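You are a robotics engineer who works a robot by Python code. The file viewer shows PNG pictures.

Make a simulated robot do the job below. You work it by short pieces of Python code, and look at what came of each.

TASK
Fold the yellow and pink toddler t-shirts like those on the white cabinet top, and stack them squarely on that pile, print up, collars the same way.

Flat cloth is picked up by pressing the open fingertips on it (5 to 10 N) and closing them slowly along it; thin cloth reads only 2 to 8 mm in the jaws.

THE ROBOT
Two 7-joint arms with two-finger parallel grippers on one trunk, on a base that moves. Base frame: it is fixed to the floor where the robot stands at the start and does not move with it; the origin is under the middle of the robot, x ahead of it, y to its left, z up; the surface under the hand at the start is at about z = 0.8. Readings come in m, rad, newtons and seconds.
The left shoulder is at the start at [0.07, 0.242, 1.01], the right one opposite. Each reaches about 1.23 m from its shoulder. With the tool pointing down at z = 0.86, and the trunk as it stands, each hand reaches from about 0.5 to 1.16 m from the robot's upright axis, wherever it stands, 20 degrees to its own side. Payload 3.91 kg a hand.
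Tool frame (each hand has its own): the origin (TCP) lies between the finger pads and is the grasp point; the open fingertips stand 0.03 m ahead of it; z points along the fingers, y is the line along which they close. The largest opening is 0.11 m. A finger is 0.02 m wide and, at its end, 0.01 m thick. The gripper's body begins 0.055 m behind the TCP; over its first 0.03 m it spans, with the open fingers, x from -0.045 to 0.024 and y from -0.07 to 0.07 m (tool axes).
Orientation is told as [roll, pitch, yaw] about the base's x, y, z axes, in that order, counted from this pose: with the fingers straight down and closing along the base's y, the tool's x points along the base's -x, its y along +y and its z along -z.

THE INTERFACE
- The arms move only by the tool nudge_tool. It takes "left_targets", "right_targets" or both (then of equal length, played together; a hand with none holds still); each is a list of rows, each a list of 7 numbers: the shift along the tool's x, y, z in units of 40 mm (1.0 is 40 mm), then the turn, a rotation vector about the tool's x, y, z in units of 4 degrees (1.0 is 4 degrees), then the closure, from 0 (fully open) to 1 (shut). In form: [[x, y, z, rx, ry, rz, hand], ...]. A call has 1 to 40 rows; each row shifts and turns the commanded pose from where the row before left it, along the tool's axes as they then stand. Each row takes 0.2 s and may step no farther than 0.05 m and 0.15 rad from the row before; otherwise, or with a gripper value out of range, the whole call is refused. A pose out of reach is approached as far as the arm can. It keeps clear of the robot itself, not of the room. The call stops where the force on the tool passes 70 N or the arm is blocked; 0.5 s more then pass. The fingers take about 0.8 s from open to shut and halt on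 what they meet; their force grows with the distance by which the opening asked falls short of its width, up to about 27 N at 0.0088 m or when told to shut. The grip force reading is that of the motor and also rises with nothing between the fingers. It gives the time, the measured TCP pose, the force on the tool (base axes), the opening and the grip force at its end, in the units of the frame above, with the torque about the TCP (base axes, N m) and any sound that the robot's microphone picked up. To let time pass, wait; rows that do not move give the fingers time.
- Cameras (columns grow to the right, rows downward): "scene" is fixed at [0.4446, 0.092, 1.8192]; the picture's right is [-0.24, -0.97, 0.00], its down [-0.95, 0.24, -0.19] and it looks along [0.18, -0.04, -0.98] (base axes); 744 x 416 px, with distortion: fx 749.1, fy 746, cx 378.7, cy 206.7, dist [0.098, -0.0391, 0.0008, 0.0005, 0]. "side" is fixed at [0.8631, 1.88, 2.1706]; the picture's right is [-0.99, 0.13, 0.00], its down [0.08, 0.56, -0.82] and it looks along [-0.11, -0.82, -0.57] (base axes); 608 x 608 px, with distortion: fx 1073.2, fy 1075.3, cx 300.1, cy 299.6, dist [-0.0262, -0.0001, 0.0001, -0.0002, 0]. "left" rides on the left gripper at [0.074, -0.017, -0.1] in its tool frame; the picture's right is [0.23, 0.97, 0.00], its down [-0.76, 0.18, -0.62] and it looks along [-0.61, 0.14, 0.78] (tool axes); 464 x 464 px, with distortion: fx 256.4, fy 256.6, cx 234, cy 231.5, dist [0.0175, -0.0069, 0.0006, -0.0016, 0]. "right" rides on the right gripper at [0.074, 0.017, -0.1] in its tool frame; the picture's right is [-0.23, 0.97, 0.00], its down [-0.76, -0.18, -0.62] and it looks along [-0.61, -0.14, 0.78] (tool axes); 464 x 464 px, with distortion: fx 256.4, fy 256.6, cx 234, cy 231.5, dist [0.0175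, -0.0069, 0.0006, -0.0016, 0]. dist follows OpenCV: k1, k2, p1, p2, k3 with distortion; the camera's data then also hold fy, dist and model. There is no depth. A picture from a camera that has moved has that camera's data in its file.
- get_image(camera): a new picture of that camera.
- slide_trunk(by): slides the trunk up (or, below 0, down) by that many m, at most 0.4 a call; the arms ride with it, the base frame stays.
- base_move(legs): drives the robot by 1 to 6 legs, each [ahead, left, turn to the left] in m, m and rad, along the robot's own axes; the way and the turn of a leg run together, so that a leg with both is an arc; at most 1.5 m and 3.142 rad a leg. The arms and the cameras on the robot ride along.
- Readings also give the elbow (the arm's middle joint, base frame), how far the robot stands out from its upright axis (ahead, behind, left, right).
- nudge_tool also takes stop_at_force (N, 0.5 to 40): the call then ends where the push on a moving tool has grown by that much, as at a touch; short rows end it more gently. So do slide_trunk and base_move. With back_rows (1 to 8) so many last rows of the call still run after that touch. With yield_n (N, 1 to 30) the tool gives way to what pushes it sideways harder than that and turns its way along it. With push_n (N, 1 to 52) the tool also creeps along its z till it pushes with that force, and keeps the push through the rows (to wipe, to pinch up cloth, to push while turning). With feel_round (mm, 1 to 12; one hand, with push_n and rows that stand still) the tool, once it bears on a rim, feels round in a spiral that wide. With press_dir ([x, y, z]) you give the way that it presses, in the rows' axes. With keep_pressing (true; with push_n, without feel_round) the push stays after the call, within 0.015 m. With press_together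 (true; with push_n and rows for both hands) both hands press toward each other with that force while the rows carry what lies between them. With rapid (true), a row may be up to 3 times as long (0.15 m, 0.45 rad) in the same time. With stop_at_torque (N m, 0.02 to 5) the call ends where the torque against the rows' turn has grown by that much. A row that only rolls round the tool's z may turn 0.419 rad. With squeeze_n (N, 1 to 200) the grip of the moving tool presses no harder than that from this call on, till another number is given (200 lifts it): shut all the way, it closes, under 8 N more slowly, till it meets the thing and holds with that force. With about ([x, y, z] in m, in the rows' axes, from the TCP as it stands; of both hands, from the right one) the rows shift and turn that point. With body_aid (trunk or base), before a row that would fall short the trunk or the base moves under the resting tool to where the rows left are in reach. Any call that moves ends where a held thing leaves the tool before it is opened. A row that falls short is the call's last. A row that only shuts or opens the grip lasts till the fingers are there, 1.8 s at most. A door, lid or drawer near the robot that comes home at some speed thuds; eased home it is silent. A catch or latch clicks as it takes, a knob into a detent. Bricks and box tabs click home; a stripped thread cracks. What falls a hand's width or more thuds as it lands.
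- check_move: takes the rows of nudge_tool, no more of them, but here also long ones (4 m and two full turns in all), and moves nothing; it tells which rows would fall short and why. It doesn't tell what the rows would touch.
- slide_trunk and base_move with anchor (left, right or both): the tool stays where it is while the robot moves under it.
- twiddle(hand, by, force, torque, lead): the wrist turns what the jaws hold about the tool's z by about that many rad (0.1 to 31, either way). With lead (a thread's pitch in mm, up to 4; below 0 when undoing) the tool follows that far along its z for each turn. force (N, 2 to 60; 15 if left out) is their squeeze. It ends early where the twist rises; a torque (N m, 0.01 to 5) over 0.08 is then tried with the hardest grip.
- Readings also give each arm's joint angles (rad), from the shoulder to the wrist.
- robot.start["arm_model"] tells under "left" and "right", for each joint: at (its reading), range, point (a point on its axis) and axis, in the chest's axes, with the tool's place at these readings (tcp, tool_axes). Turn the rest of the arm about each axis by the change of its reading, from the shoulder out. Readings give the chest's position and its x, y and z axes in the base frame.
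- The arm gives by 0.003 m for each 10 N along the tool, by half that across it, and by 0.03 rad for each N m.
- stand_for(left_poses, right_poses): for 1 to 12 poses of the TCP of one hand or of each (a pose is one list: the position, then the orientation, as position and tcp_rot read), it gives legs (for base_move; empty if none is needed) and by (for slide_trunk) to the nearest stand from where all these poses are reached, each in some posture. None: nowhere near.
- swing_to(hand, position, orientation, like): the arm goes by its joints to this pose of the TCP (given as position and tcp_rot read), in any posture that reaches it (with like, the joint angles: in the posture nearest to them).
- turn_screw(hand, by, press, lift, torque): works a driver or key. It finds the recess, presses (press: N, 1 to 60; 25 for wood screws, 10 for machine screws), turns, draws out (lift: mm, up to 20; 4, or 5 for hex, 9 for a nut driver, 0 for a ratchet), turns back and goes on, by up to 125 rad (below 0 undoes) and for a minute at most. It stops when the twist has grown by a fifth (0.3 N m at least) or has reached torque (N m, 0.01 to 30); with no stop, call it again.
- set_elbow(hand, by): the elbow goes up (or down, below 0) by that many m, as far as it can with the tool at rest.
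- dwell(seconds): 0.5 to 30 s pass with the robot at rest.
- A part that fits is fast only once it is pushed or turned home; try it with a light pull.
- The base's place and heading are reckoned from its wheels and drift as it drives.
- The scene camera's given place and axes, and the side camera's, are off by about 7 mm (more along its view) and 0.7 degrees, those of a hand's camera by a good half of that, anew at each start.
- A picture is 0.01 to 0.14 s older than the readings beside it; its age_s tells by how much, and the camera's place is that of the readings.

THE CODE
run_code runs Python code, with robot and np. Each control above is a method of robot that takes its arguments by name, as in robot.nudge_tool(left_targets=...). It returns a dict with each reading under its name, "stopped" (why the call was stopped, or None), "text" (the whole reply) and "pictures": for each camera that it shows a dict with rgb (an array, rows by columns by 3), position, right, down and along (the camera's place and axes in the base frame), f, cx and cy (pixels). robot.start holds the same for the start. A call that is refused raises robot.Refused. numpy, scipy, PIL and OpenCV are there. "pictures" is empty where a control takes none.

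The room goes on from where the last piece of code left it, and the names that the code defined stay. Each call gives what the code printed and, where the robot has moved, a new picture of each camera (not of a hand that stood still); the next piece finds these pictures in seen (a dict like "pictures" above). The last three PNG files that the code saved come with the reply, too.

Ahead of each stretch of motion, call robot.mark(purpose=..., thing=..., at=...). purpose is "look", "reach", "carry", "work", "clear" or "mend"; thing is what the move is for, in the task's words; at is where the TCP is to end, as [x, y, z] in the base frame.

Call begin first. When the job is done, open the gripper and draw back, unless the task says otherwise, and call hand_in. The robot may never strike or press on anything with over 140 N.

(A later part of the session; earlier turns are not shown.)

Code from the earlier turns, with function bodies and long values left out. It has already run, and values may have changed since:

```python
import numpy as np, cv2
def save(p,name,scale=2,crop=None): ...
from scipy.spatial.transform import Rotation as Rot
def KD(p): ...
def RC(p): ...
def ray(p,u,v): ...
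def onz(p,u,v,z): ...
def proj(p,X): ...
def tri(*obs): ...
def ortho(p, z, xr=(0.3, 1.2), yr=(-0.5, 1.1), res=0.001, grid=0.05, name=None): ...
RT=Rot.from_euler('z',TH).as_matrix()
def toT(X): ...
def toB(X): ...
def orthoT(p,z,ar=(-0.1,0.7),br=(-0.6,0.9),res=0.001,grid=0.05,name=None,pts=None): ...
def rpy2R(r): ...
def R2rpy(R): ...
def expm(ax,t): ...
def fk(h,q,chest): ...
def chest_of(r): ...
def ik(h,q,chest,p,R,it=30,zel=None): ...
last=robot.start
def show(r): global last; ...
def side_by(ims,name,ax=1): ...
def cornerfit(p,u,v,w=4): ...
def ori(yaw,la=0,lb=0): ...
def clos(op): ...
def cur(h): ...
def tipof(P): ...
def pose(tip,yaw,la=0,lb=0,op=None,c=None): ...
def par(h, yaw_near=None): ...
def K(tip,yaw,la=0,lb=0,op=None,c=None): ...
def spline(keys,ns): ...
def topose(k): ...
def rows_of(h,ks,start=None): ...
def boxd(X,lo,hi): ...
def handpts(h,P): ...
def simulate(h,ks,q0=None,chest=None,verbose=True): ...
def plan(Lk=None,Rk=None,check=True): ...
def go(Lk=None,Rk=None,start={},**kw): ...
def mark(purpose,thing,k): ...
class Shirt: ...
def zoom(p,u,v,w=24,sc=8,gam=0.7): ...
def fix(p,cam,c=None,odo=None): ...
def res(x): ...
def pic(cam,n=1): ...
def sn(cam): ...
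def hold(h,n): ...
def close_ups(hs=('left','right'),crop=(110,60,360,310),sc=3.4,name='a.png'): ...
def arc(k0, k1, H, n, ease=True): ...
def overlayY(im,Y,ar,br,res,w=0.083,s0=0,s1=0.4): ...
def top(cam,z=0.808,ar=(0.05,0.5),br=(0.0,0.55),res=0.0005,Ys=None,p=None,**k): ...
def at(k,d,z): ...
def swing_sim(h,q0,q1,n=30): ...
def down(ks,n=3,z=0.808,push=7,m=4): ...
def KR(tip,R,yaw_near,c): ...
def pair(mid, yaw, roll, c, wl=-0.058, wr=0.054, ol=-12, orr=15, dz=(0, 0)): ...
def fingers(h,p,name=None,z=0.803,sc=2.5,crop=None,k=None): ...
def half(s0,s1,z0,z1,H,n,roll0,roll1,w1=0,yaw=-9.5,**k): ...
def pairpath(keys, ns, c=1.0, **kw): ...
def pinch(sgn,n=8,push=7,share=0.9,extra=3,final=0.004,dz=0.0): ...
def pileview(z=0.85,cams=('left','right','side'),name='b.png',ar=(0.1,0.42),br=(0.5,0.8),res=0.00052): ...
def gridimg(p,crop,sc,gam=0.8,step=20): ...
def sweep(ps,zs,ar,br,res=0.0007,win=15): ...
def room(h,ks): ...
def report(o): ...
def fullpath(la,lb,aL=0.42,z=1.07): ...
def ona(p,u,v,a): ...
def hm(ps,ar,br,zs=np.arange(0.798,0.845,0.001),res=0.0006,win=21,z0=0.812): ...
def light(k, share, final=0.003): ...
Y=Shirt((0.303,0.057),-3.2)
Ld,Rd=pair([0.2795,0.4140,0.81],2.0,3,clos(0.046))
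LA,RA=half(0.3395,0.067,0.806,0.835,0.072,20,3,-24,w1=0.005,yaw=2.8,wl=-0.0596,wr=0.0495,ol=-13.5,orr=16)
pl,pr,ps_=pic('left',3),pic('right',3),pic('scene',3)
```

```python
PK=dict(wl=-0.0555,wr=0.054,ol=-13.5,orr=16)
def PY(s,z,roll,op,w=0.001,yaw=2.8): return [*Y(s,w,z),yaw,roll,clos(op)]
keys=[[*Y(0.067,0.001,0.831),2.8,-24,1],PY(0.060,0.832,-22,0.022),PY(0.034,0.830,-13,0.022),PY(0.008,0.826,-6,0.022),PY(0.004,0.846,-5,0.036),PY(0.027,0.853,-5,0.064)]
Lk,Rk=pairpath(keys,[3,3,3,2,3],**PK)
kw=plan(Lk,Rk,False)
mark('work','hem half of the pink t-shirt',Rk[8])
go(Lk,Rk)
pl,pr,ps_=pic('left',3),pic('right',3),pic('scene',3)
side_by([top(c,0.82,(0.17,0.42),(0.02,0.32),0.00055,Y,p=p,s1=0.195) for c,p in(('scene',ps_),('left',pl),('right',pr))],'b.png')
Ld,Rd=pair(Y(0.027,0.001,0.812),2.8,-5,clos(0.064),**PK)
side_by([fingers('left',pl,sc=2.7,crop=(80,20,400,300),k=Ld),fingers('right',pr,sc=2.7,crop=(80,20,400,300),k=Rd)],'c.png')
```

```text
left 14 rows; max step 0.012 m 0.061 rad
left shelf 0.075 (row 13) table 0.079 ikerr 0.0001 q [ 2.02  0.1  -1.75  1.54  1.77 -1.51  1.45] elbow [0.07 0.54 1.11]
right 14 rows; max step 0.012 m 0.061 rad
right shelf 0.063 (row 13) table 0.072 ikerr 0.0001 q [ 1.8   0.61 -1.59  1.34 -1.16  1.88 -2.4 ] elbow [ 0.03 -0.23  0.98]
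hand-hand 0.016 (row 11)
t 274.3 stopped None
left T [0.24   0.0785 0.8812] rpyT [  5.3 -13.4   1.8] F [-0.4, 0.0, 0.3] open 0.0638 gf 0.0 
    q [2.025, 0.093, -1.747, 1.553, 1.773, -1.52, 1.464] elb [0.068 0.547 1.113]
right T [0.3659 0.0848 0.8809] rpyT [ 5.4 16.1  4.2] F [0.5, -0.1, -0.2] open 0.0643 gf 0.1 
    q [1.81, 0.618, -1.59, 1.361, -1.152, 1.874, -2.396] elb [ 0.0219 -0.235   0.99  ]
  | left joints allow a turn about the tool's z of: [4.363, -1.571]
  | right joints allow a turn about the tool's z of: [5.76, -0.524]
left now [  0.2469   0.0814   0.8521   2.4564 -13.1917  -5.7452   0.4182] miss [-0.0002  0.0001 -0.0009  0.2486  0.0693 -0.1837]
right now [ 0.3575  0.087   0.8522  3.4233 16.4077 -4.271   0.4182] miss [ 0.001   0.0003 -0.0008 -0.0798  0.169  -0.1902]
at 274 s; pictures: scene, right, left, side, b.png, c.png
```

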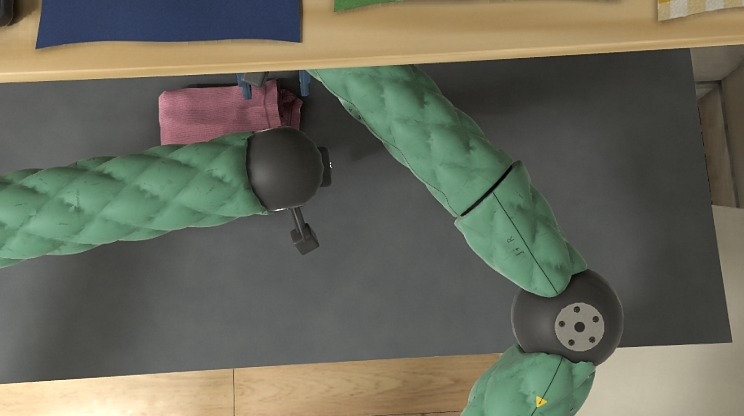

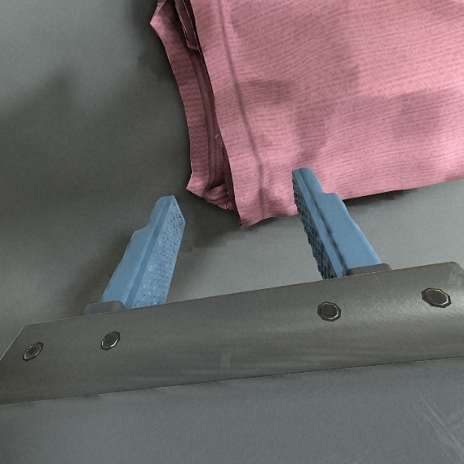

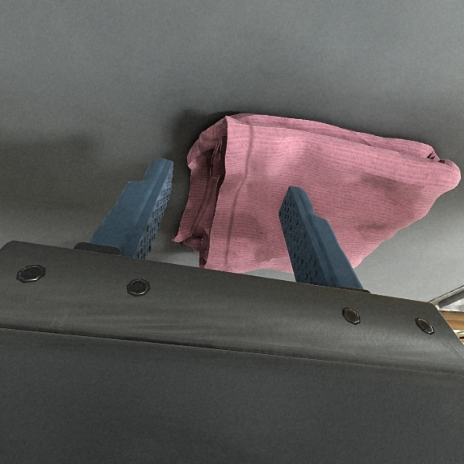

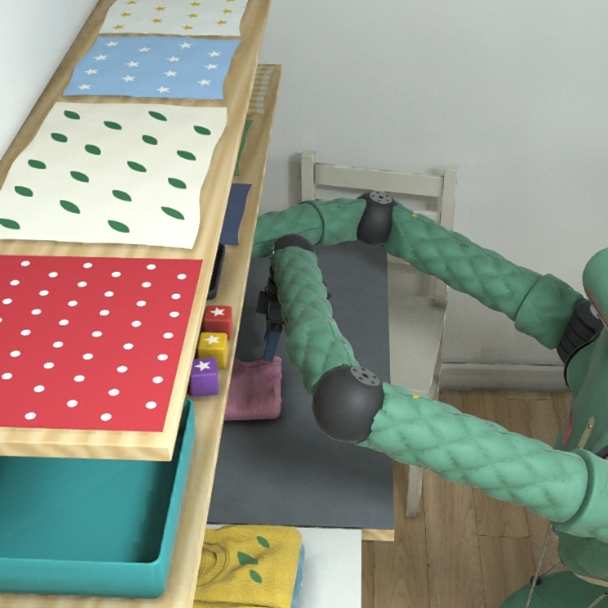

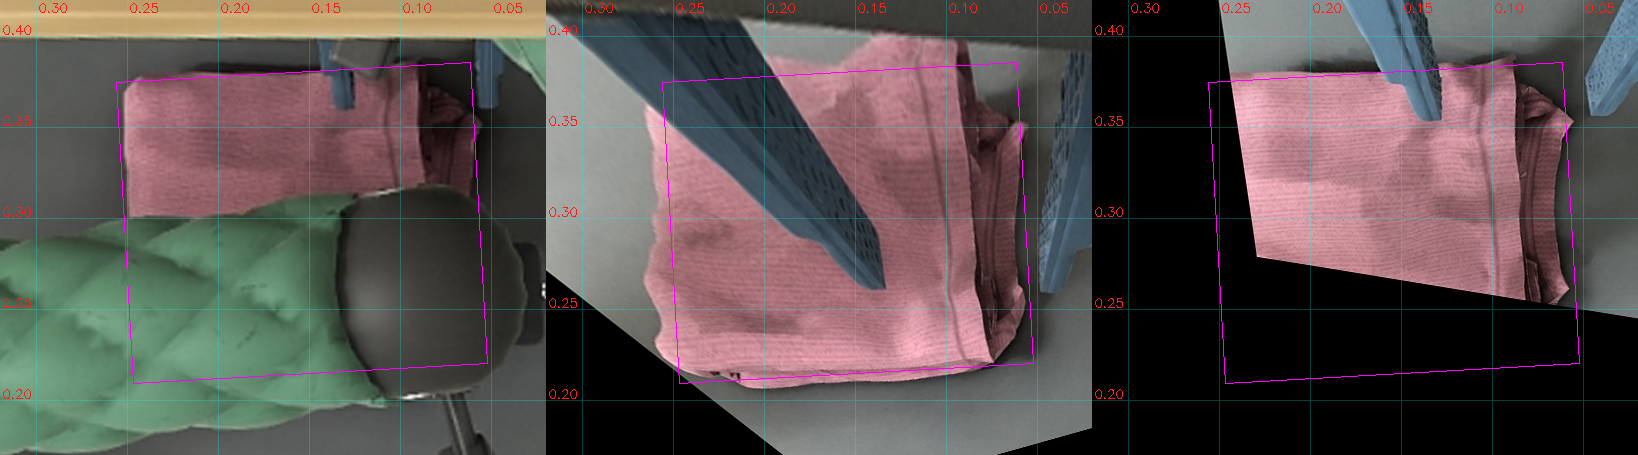

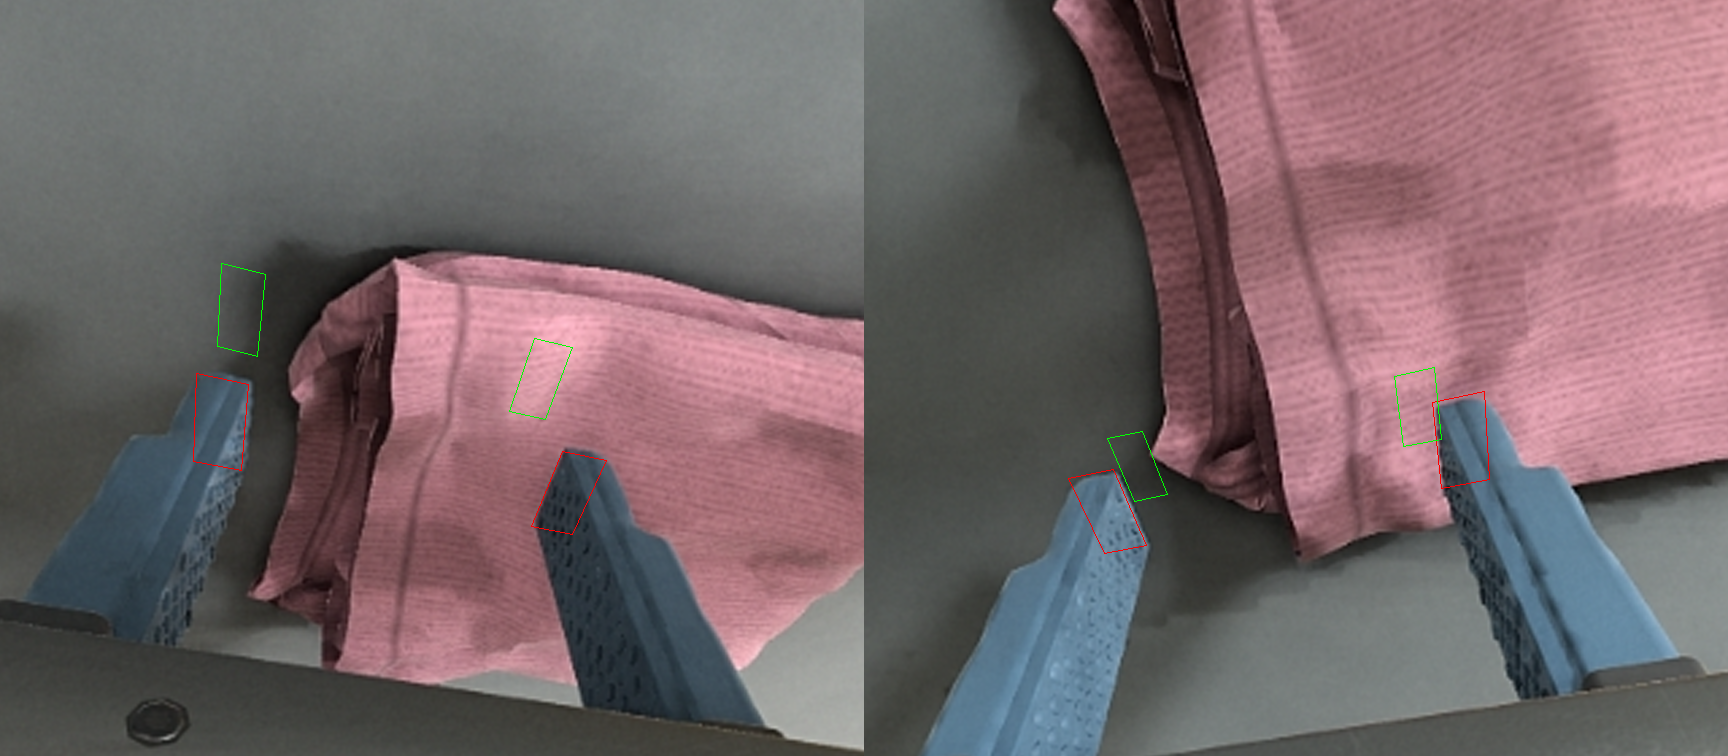

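```python
Ld,Rd=pair(Y(0.0268,0.001,0.812),2.8,-7,clos(0.066),**PK)
Ld[1]+=0.002
mark('reach','folded pink t-shirt',Rd)
r=down({'left':Ld,'right':Rd},n=4,z=0.813,push=9,m=5)
print(RT.T@np.array(last['left_torque']),RT.T@np.array(last['right_torque']))
close_ups(crop=(80,20,400,300),sc=2.7,name='a.png')
```

```text
t 275.6 stopped None
left T [0.2401 0.0791 0.8426] rpyT [  7.1 -13.3   1.4] F [-0.5, 0.4, 0.4] open 0.0667 gf 0.1 
    q [2.0, 0.08, -1.785, 1.569, 1.747, -1.503, 1.482] elb [0.0742 0.5411 1.1   ]
right T [0.3647 0.0833 0.8431] rpyT [ 7.  15.5  4.8] F [0.9, 0.8, 0.1] open 0.0646 gf 0.3 
    q [1.765, 0.642, -1.587, 1.395, -1.171, 1.819, -2.403] elb [ 0.0206 -0.2444  0.969 ]
  | left joints allow a turn about the tool's z of: [4.363, -1.571]
  | right joints allow a turn about the tool's z of: [5.76, -0.524]
left now [  0.2469   0.083    0.8136   2.207  -13.0477  -7.4845   0.4   ] miss [-0.0002 -0.0001  0.0006  0.2365  0.1337  0.0381]
right now [ 0.3564  0.0863  0.8144  3.8044 15.983  -5.77    0.4   ] miss [ 0.     -0.0002  0.0014  0.0194 -0.3698  0.2551]
t 277.0 stopped None
left T [0.2421 0.0802 0.8357] rpyT [  6.9 -13.4   1.4] F [-2.8, 1.0, 7.8] open 0.0665 gf 0.0 
    q [1.988, 0.082, -1.789, 1.569, 1.738, -1.494, 1.48] elb [0.077  0.5426 1.094 ]
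right T [0.3621 0.0838 0.8362] rpyT [ 7.  15.5  4.9] F [4.1, -1.0, 9.0] open 0.0646 gf 0.3 
    q [1.756, 0.646, -1.587, 1.405, -1.178, 1.81, -2.403] elb [ 0.02   -0.2466  0.965 ]
  | left joints allow a turn about the tool's z of: [4.363, -1.571]
  | right joints allow a turn about the tool's z of: [5.76, -0.524]
left now [  0.249    0.084    0.8067   2.2512 -13.1618  -7.3282   0.4   ] miss [ 0.0021  0.001  -0.0069  0.0442 -0.1141  0.1563]
right now [ 0.3539  0.0868  0.8075  3.919  15.9945 -5.738   0.4   ] miss [-0.0025  0.0005 -0.0069  0.1146  0.0115  0.032 ]
[-0.1272  0.0269 -0.01  ] [-0.2181 -0.0309  0.1   ]
at 277 s; pictures: scene, right, left, side, a.png
```

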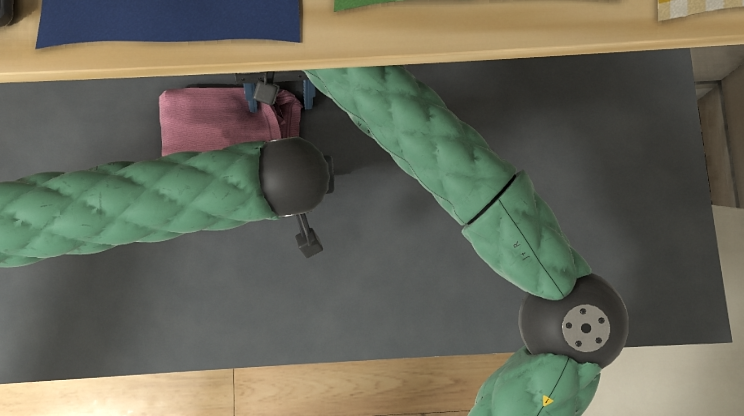

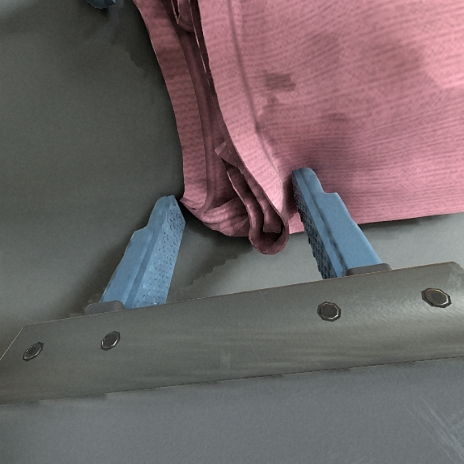

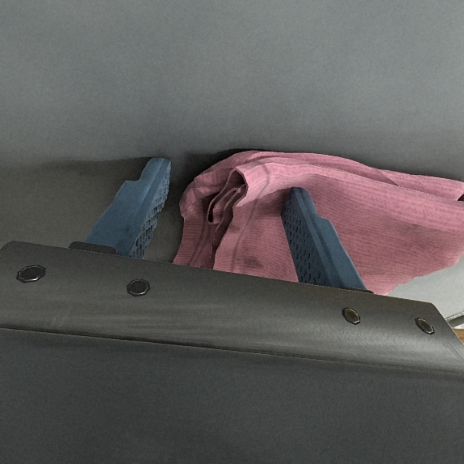

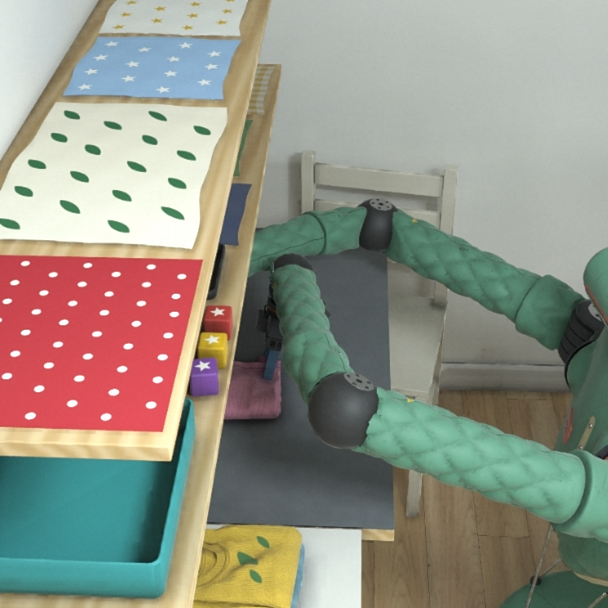

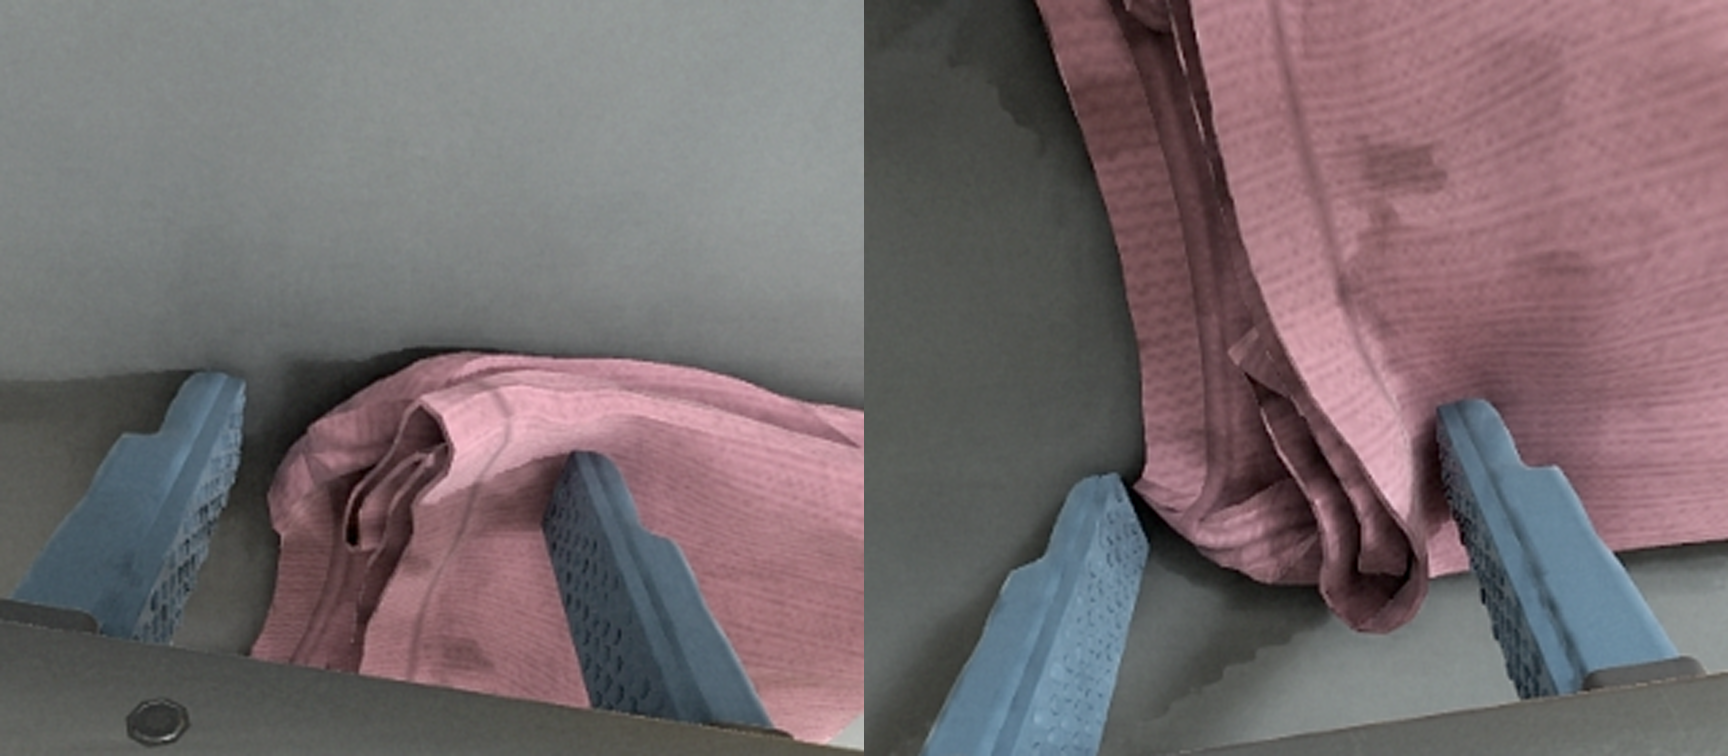

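```python
kl,kr=par('left'),par('right')
def scoop(k,n=11,op1=0.018,roll0=-7,c=0.0047):
    P=topose(k); op0=0.11*(1-k[6]); d=P[1][:,1].copy(); d[2]=0; d/=np.linalg.norm(d); ax=np.array([d[1],-d[0],0]); out=[]
    for i in range(1,n+1):
        op=op0+(op1-op0)*i/n; roll=-np.degrees(np.arcsin(c/(op/2+0.01)))
        R=Rot.from_rotvec(-ax*np.radians(roll-roll0)).as_matrix()@P[1]
        out.append(KR(k[:3]+d*0.97*(op0-op)/2,R,k[3],clos(op)))
    e=out[-1].copy(); e[:3]+=d*0.003; e[6]=1; out+= [e,e]
    return np.array(out)
Lk,Rk=scoop(kl),scoop(kr)
print(Lk[[0,5,-1]],Rk[[0,5,-1]])
plan(Lk,Rk,False)
go(Lk,Rk,push_n=9)
print(RT.T@np.array(last['left_torque']),RT.T@np.array(last['right_torque']))
close_ups(crop=(80,20,400,300),sc=2.7,name='a.png')
```

```text
[[  0.2488   0.0861   0.8067   2.2973 -13.1786  -6.9478   0.4397]
 [  0.2483   0.0966   0.8067   2.0085 -13.0767  -9.3294   0.638 ]
 [  0.2476   0.1102   0.8067   1.3771 -12.8831 -14.5075   1.    ]] [[  0.3538   0.0889   0.8075   3.8655  15.9708  -5.3605   0.4397]
 [  0.3532   0.0995   0.8075   4.2005  16.1231  -7.7238   0.638 ]
 [  0.3525   0.113    0.8075   4.9329  16.4865 -12.8587   1.    ]]
left 13 rows; max step 0.003 m 0.026 rad
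left shelf 0.114 (row 9) table 0.066 ikerr 0.0001 q [ 2.01  0.08 -1.83  1.56  1.75 -1.58  1.44] elbow [0.08 0.53 1.1 ]
right 13 rows; max step 0.003 m 0.026 rad
right shelf 0.109 (row 0) table 0.059 ikerr 0.0001 q [ 1.71  0.63 -1.54  1.38 -1.12  1.75 -2.42] elbow [ 0.03 -0.25  0.94]
hand-hand 0.028 (row 0)
t 280.3 stopped None
left T [0.2416 0.1025 0.8363] rpyT [ 14.8 -13.5  -0.7] F [0.1, -0.1, 10.7] open 0.0091 gf 26.1 
    q [2.011, 0.073, -1.824, 1.569, 1.74, -1.59, 1.445] elb [0.0718 0.5376 1.104 ]
right T [0.3609 0.1059 0.8364] rpyT [15.2 15.6  6.9] F [-1.4, -1.9, 9.5] open 0.0096 gf 26.2 
    q [1.714, 0.646, -1.529, 1.4, -1.108, 1.754, -2.409] elb [ 0.0231 -0.247   0.948 ]
  | left joints allow a turn about the tool's z of: [4.363, -1.571]
  | right joints allow a turn about the tool's z of: [5.76, -0.524]
left now [  0.2485   0.11     0.8081   1.0202 -13.4103 -14.7455   1.    ] miss [ 0.0009 -0.0002  0.0014 -0.3568 -0.5271 -0.238 ]
right now [  0.3523   0.1128   0.8085   4.846   16.9589 -13.4189   1.    ] miss [-0.0002 -0.0003  0.001  -0.0869  0.4724 -0.5602]
[ 0.1112 -0.0503 -0.03  ] [-0.075   0.1283  0.06  ]
at 280 s; pictures: scene, right, left, side, a.png
```

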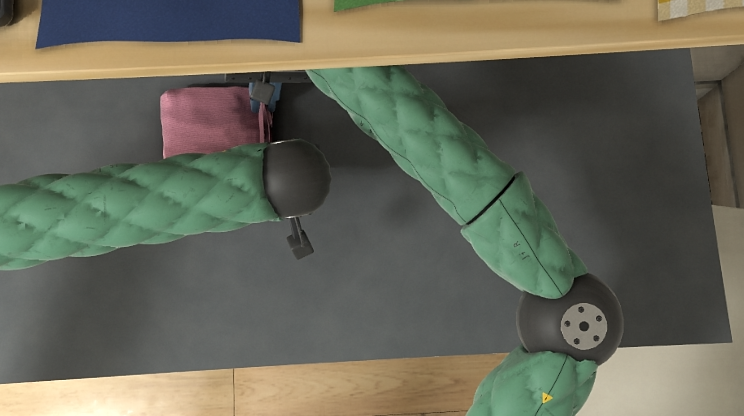

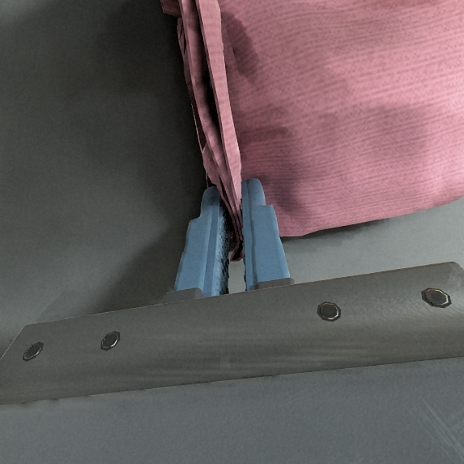

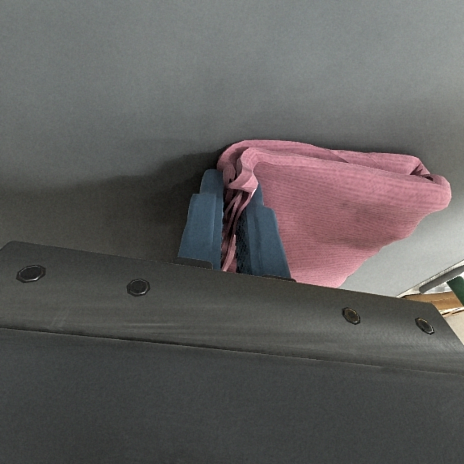

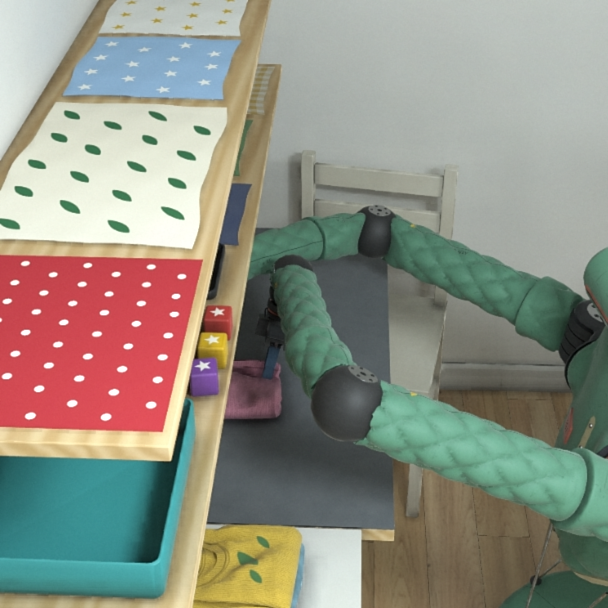

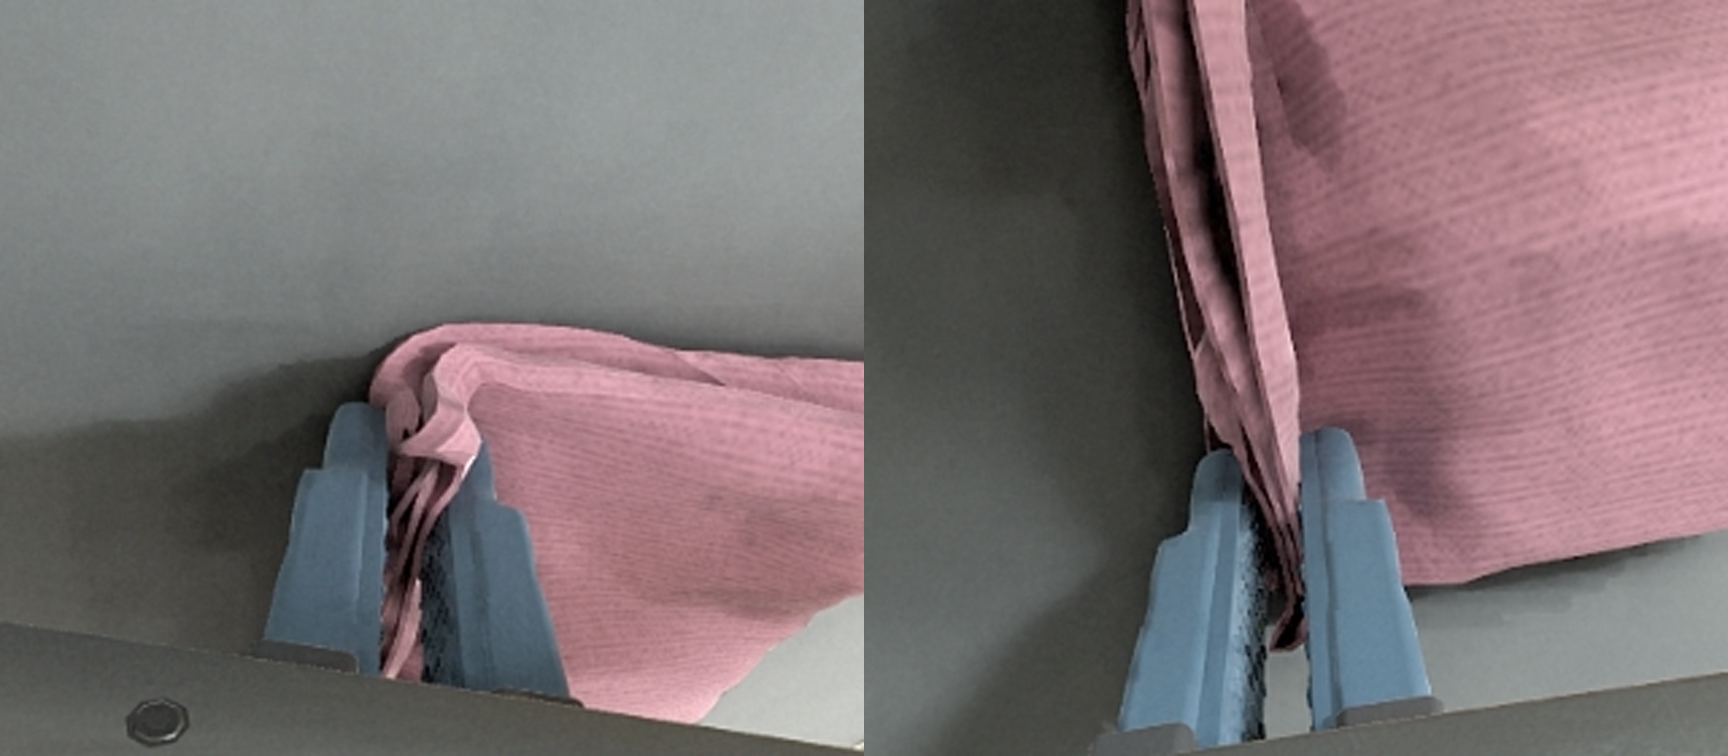

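```python
PK=dict(wl=-0.0535,wr=0.0535,ol=-14,orr=16.5)
k0=[0.3004,0.1114,0.8095,2.6,-14.5]
keysA=[k0,[0.284,0.086,0.852,-5,-22],[0.228,0.04,0.888,-40,-29],[0.155,0.03,0.942,-75,-25],[0.12,0.08,1.0,-90,-13],[0.115,0.3,1.035,-92,-10]]
LkA,RkA=pairpath(keysA,[5,7,7,6,8],**PK)
kw=plan(LkA,RkA); room('right',RkA)
keysB=[keysA[-1],[0.102,0.58,1.024,-92,-7],[0.10,0.651,1.002,-92,-7],[0.16,0.651,0.998,-92,-18],[0.208,0.650,0.975,-92,-30],[0.25,0.648,0.937,-92.3,-31],[0.282,0.646,0.900,-92.5,-16],[0.291,0.645,0.884,-92.5,8]]
LkB,RkB=pairpath(keysB,[9,4,4,4,4,4,4],**PK)
for h,a,b in(('left',LkA,LkB),('right',RkA,RkB)):
    o=simulate(h,np.vstack([a,b])); print(report(o))
    print([round(float((boxd(x[1],[0.255,-0.7,1.177],[0.7,1.1,1.46])-x[2]).min()),3) for x in o[len(a):]])
```

```text
left 33 rows; max step 0.038 m 0.104 rad
left shelf 0.102 (row 4) table 0.075 ikerr 0.0000 q [ 2.04  0.74 -1.38  1.98  2.01 -1.58 -0.27] elbow [-0.04  0.86  1.08]
right 33 rows; max step 0.038 m 0.104 rad
right shelf 0.052 (row 12) table 0.068 ikerr 0.0000 q [ 2.12  0.71 -1.47  1.98 -1.11  1.49 -0.21] elbow [-0.06 -0.28  1.11]
hand-hand 0.031 (row 0)
every row is in reach
right chair 0.116 wall 0.339
left shelf 0.023 (row 62) table 0.075 ikerr 0.0001 q [ 1.81  1.   -1.51  1.52  1.98 -1.83 -0.98] elbow [-0.11  0.97  0.96]
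shelf 0.023 table 0.075 pile 0.069
[0.108, 0.109, 0.11, 0.111, 0.111, 0.112, 0.113, 0.114, 0.115, 0.116, 0.118, 0.121, 0.122, 0.118, 0.109, 0.099, 0.091, 0.088, 0.088, 0.09, 0.089, 0.086, 0.085, 0.079, 0.074, 0.066, 0.051, 0.036, 0.027, 0.023, 0.025, 0.027, 0.032]
right shelf 0.027 (row 62) table 0.068 ikerr 0.0001 q [ 1.86 -0.   -1.59  1.17 -1.07  1.44 -0.33] elbow [0.09 0.08 1.04]
shelf 0.027 table 0.068 pile 0.062
[0.114, 0.115, 0.115, 0.116, 0.117, 0.118, 0.119, 0.12, 0.121, 0.122, 0.124, 0.125, 0.126, 0.123, 0.114, 0.104, 0.096, 0.093, 0.093, 0.094, 0.092, 0.09, 0.09, 0.087, 0.082, 0.074, 0.059, 0.043, 0.033, 0.027, 0.027, 0.03, 0.034]
at 280 s; pictures: scene, side
```

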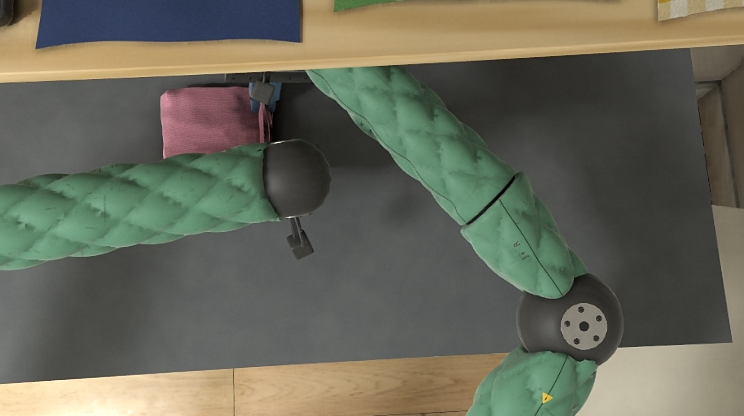

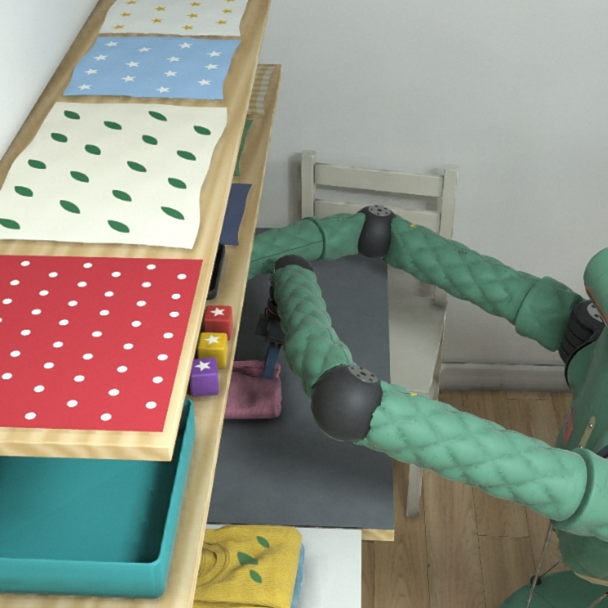

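```python
mark('carry','folded pink t-shirt',RkB[-1])
go(LkA,RkA)
p=pic('side',3); side_by([gridimg(p,(200,330,400,608),3.4)],'a.png')
```

```text
t 287.5 stopped None
left T [0.1121 0.3613 1.0591] rpyT [ 10.1 -14.1 -94.1] F [-0.3, -0.6, 0.0] open 0.0077 gf 22.4 
    q [2.046, 0.733, -1.375, 1.997, 2.009, -1.581, -0.25] elb [-0.0435  0.869   1.082 ]
right T [0.1063 0.2393 1.0576] rpyT [ 10.7  16.  -88.9] F [0.3, 1.0, 0.0] open 0.0084 gf 24.1 
    q [2.117, 0.719, -1.457, 2.011, -1.119, 1.491, -0.195] elb [-0.0604 -0.279   1.109 ]
  | left joints allow a turn about the tool's z of: [2.793, -3.84]
  | right joints allow a turn about the tool's z of: [3.84, -2.967]
left now [  0.1168   0.3537   1.0305 -92.8842  -9.1536  14.6457   1.    ] miss [-0.      0.0003 -0.0045  0.3468  0.1487  0.2421]
right now [  0.1117   0.2475   1.0293 -90.4288 -10.5536 -15.9986   1.    ] miss [-0.0014  0.001  -0.0057  0.1177 -0.2599  0.2343]
at 288 s; pictures: scene, right, left, side, a.png
```

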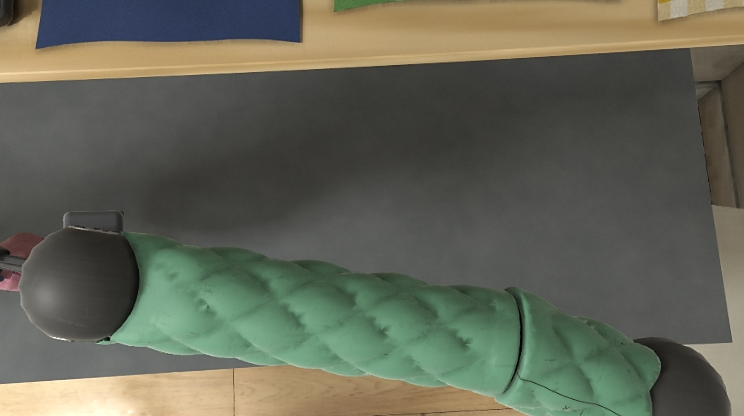

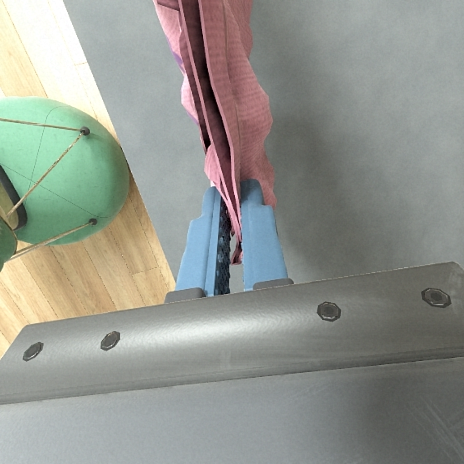

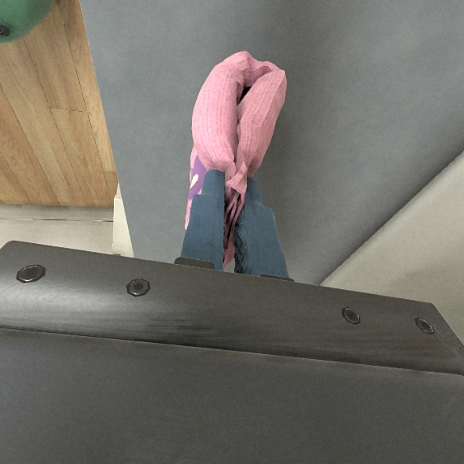

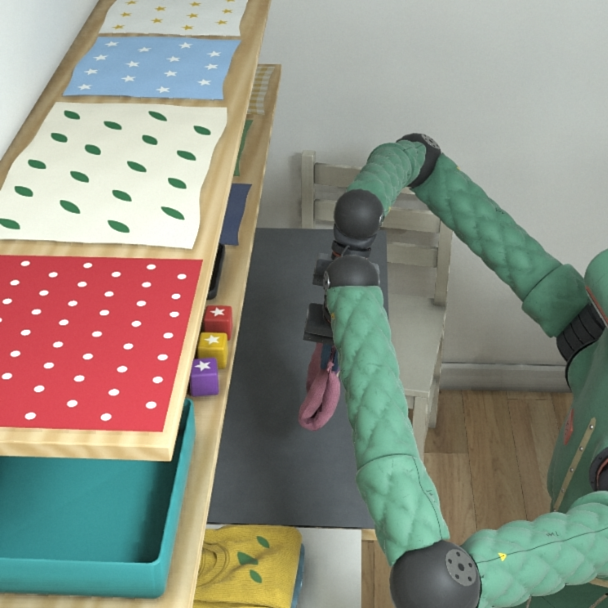

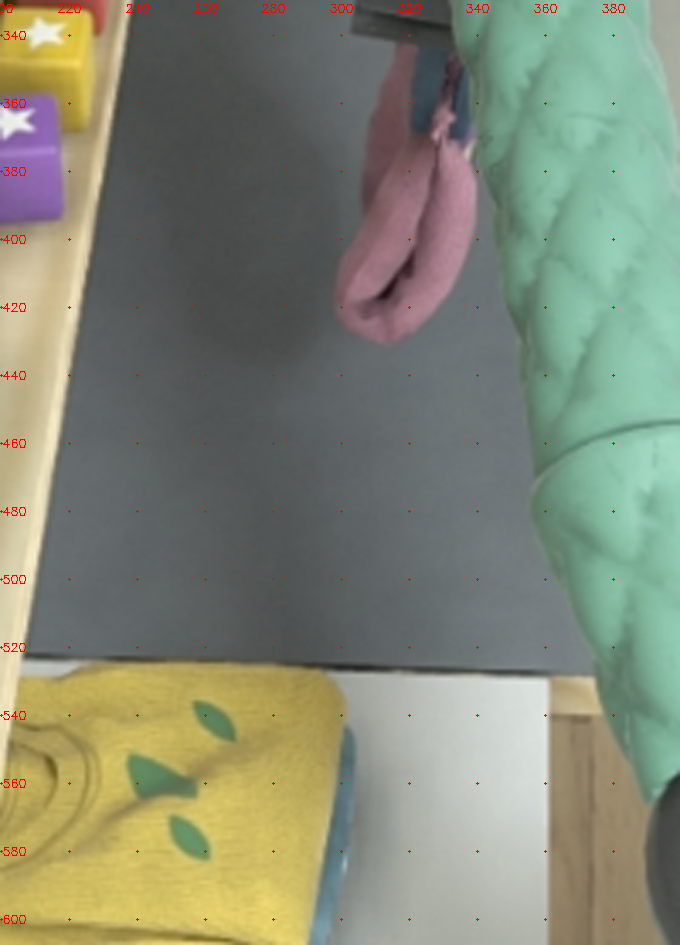

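```python
def onb(p,u,v,b):
    q0=toT(onz(p,u,v,0.8)) ; q1=toT(onz(p,u,v,1.0)); t=(b-q0[1])/(q1[1]-q0[1]); return q0+t*(q1-q0)
for uv in((313,430),(298,417),(330,366),(339,388),(310,420)): print(uv,onb(p,*uv,0.383))
pl=pic('left',3)
print('bottom',tri((p,313,428),(pl,245,52)))
print('hole',tri((p,314,415),(pl,245,90)))
side_by([gridimg(pl,(160,30,320,290),3.4),gridimg(pic('right',3),(140,0,300,260),3.4)],'a.png')
```

```text
(313, 430) [0.1429 0.383  0.9099]
(298, 417) [0.1693 0.383  0.9387]
(330, 366) [0.1154 0.383  1.0536]
(339, 388) [0.0993 0.383  1.0067]
(310, 420) [0.1483 0.383  0.9328]
bottom (array([0.6455, 0.4782, 0.9128]), [0.0030622477439014853, 0.003062247743901465])
hole (array([0.6427, 0.4573, 0.9256]), [0.0009729948617701381, 0.0009729948617698149])
at 288 s; pictures: a.png
```

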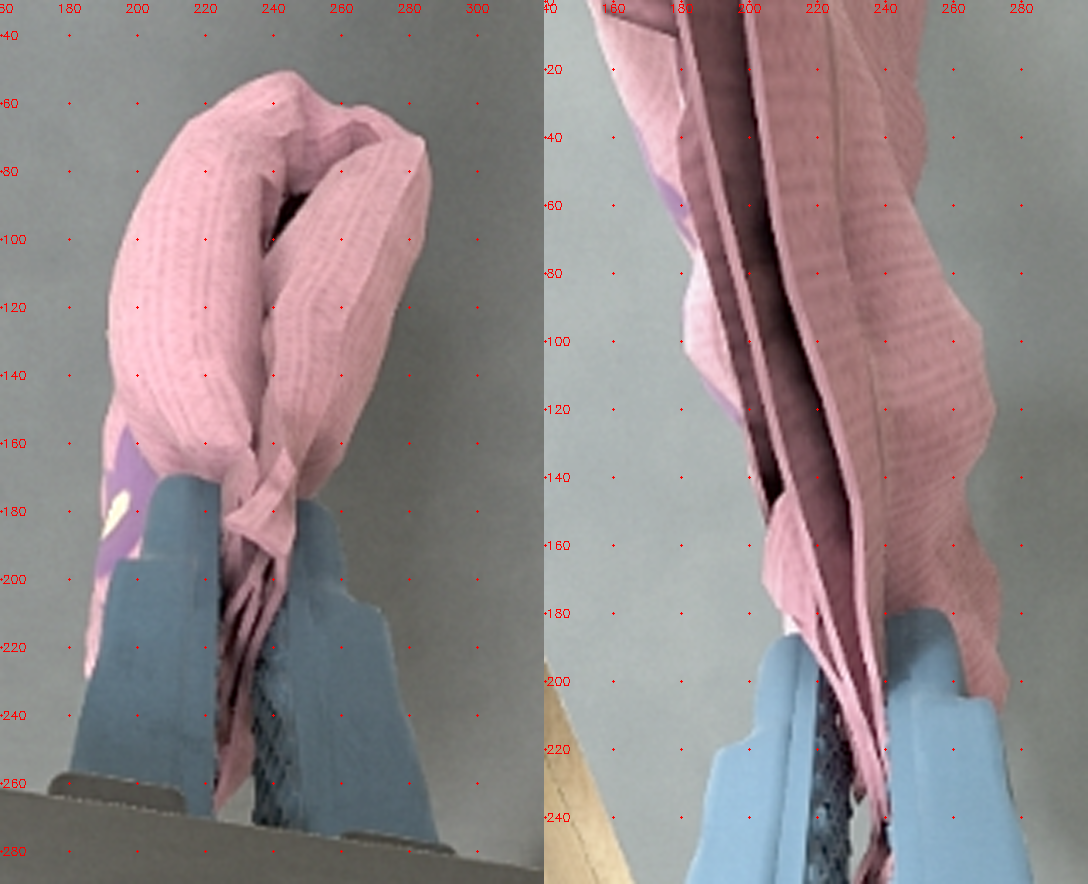

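```python
kB0=[0.1145,0.3005,1.030,-92,-10]
keysB=[kB0,[0.094,0.57,1.006,-92,-7],[0.092,0.651,0.976,-92,-4],[0.15,0.652,0.973,-92,-9],[0.20,0.651,0.956,-92,-18],[0.245,0.648,0.926,-92.3,-24],[0.276,0.646,0.897,-92.5,-14],[0.287,0.645,0.882,-92.5,12]]
LkB,RkB=pairpath(keysB,[9,4,4,4,4,4,4],**PK)
kw=plan(LkB,RkB)
for h,b in(('left',LkB),('right',RkB)):
    o=simulate(h,b,verbose=False); print(report(o))
    print([round(float((boxd(x[1],[0.255,-0.7,1.177],[0.7,1.1,1.46])-x[2]).min()),3) for x in o[16:]])
```

```text
left 33 rows; max step 0.036 m 0.143 rad
left shelf 0.024 (row 29) table 0.121 ikerr 0.0001 q [ 1.8   0.99 -1.51  1.49  2.01 -1.88 -0.97] elbow [-0.1   0.96  0.96]
right 33 rows; max step 0.035 m 0.143 rad
right shelf 0.028 (row 29) table 0.135 ikerr 0.0001 q [ 1.84 -0.01 -1.57  1.15 -1.03  1.48 -0.33] elbow [0.1  0.09 1.02]
hand-hand 0.037 (row 24)
every row is in reach
shelf 0.024 table 0.121 pile 0.063
[0.085, 0.079, 0.075, 0.072, 0.069, 0.065, 0.063, 0.061, 0.058, 0.052, 0.042, 0.033, 0.027, 0.024, 0.026, 0.029, 0.036]
shelf 0.028 table 0.135 pile 0.056
[0.092, 0.086, 0.082, 0.079, 0.076, 0.073, 0.071, 0.069, 0.066, 0.059, 0.05, 0.04, 0.033, 0.028, 0.028, 0.032, 0.039]
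at 288 s; pictures: scene, side
```

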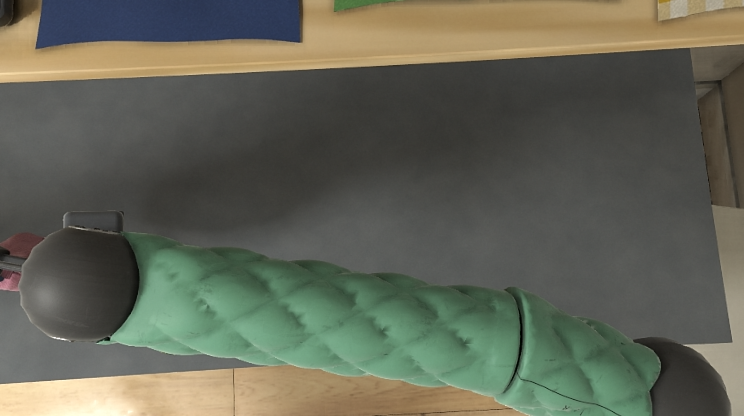

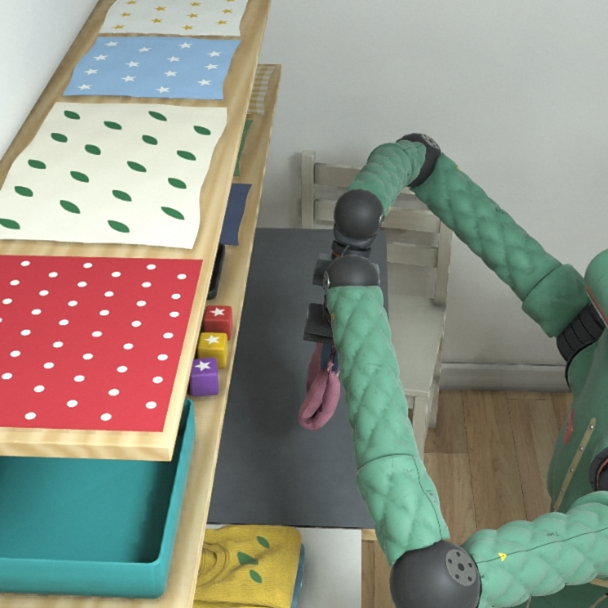

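```python
keysB=[kB0,[0.094,0.57,1.006,-92,-7],[0.092,0.651,0.976,-92,-4],[0.15,0.652,0.973,-92,-9],[0.20,0.651,0.956,-92,-19],[0.243,0.648,0.926,-92.3,-27],[0.272,0.646,0.897,-92.5,-21],[0.283,0.645,0.885,-92.5,-6],[0.288,0.645,0.881,-92.5,12]]
LkB,RkB=pairpath(keysB,[9,4,4,4,4,3,3,3],**PK)
kw=plan(LkB,RkB,False)
mark('carry','folded pink t-shirt',RkB[-1])
go(LkB[:21],RkB[:21])
p=pic('side',3); side_by([gridimg(p,(180,440,400,608),4.5)],'a.png')
```

```text
left 34 rows; max step 0.036 m 0.111 rad
left shelf 0.030 (row 30) table 0.121 ikerr 0.0001 q [ 1.8   0.98 -1.52  1.49  2.01 -1.88 -0.97] elbow [-0.1   0.96  0.96]
right 34 rows; max step 0.035 m 0.111 rad
right shelf 0.032 (row 30) table 0.134 ikerr 0.0001 q [ 1.84 -0.01 -1.57  1.15 -1.03  1.48 -0.33] elbow [0.1  0.09 1.02]
hand-hand 0.037 (row 24)
t 293.5 stopped None
left T [0.194  0.7115 0.9837] rpyT [ 19.4 -13.2 -96.7] F [-0.6, -0.5, 0.0] open 0.0077 gf 22.7 
    q [1.892, 1.251, -1.381, 1.929, 1.824, -1.581, -0.901] elb [-0.2269  1.0379  0.9531]
right T [0.1884 0.589  0.9826] rpyT [ 19.7  15.6 -86.2] F [0.2, 0.9, -0.4] open 0.0084 gf 23.4 
    q [2.093, 0.093, -1.618, 1.606, -1.379, 1.25, -0.044] elb [0.0461 0.0362 1.15  ]
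  | left joints allow a turn about the tool's z of: [2.094, -3.84]
  | right joints allow a turn about the tool's z of: [3.142, -2.967]
left now [  0.2032   0.7039   0.9562 -94.39   -17.9903  14.8508   1.    ] miss [ 0.0013 -0.0006  0.0002 -0.0358  0.1156 -0.0458]
right now [  0.198    0.5973   0.9554 -88.9507 -18.9194 -16.2389   1.    ] miss [-0.0001 -0.0003 -0.0006  0.2694  0.1198 -0.0942]
at 294 s; pictures: scene, right, left, side, a.png
```

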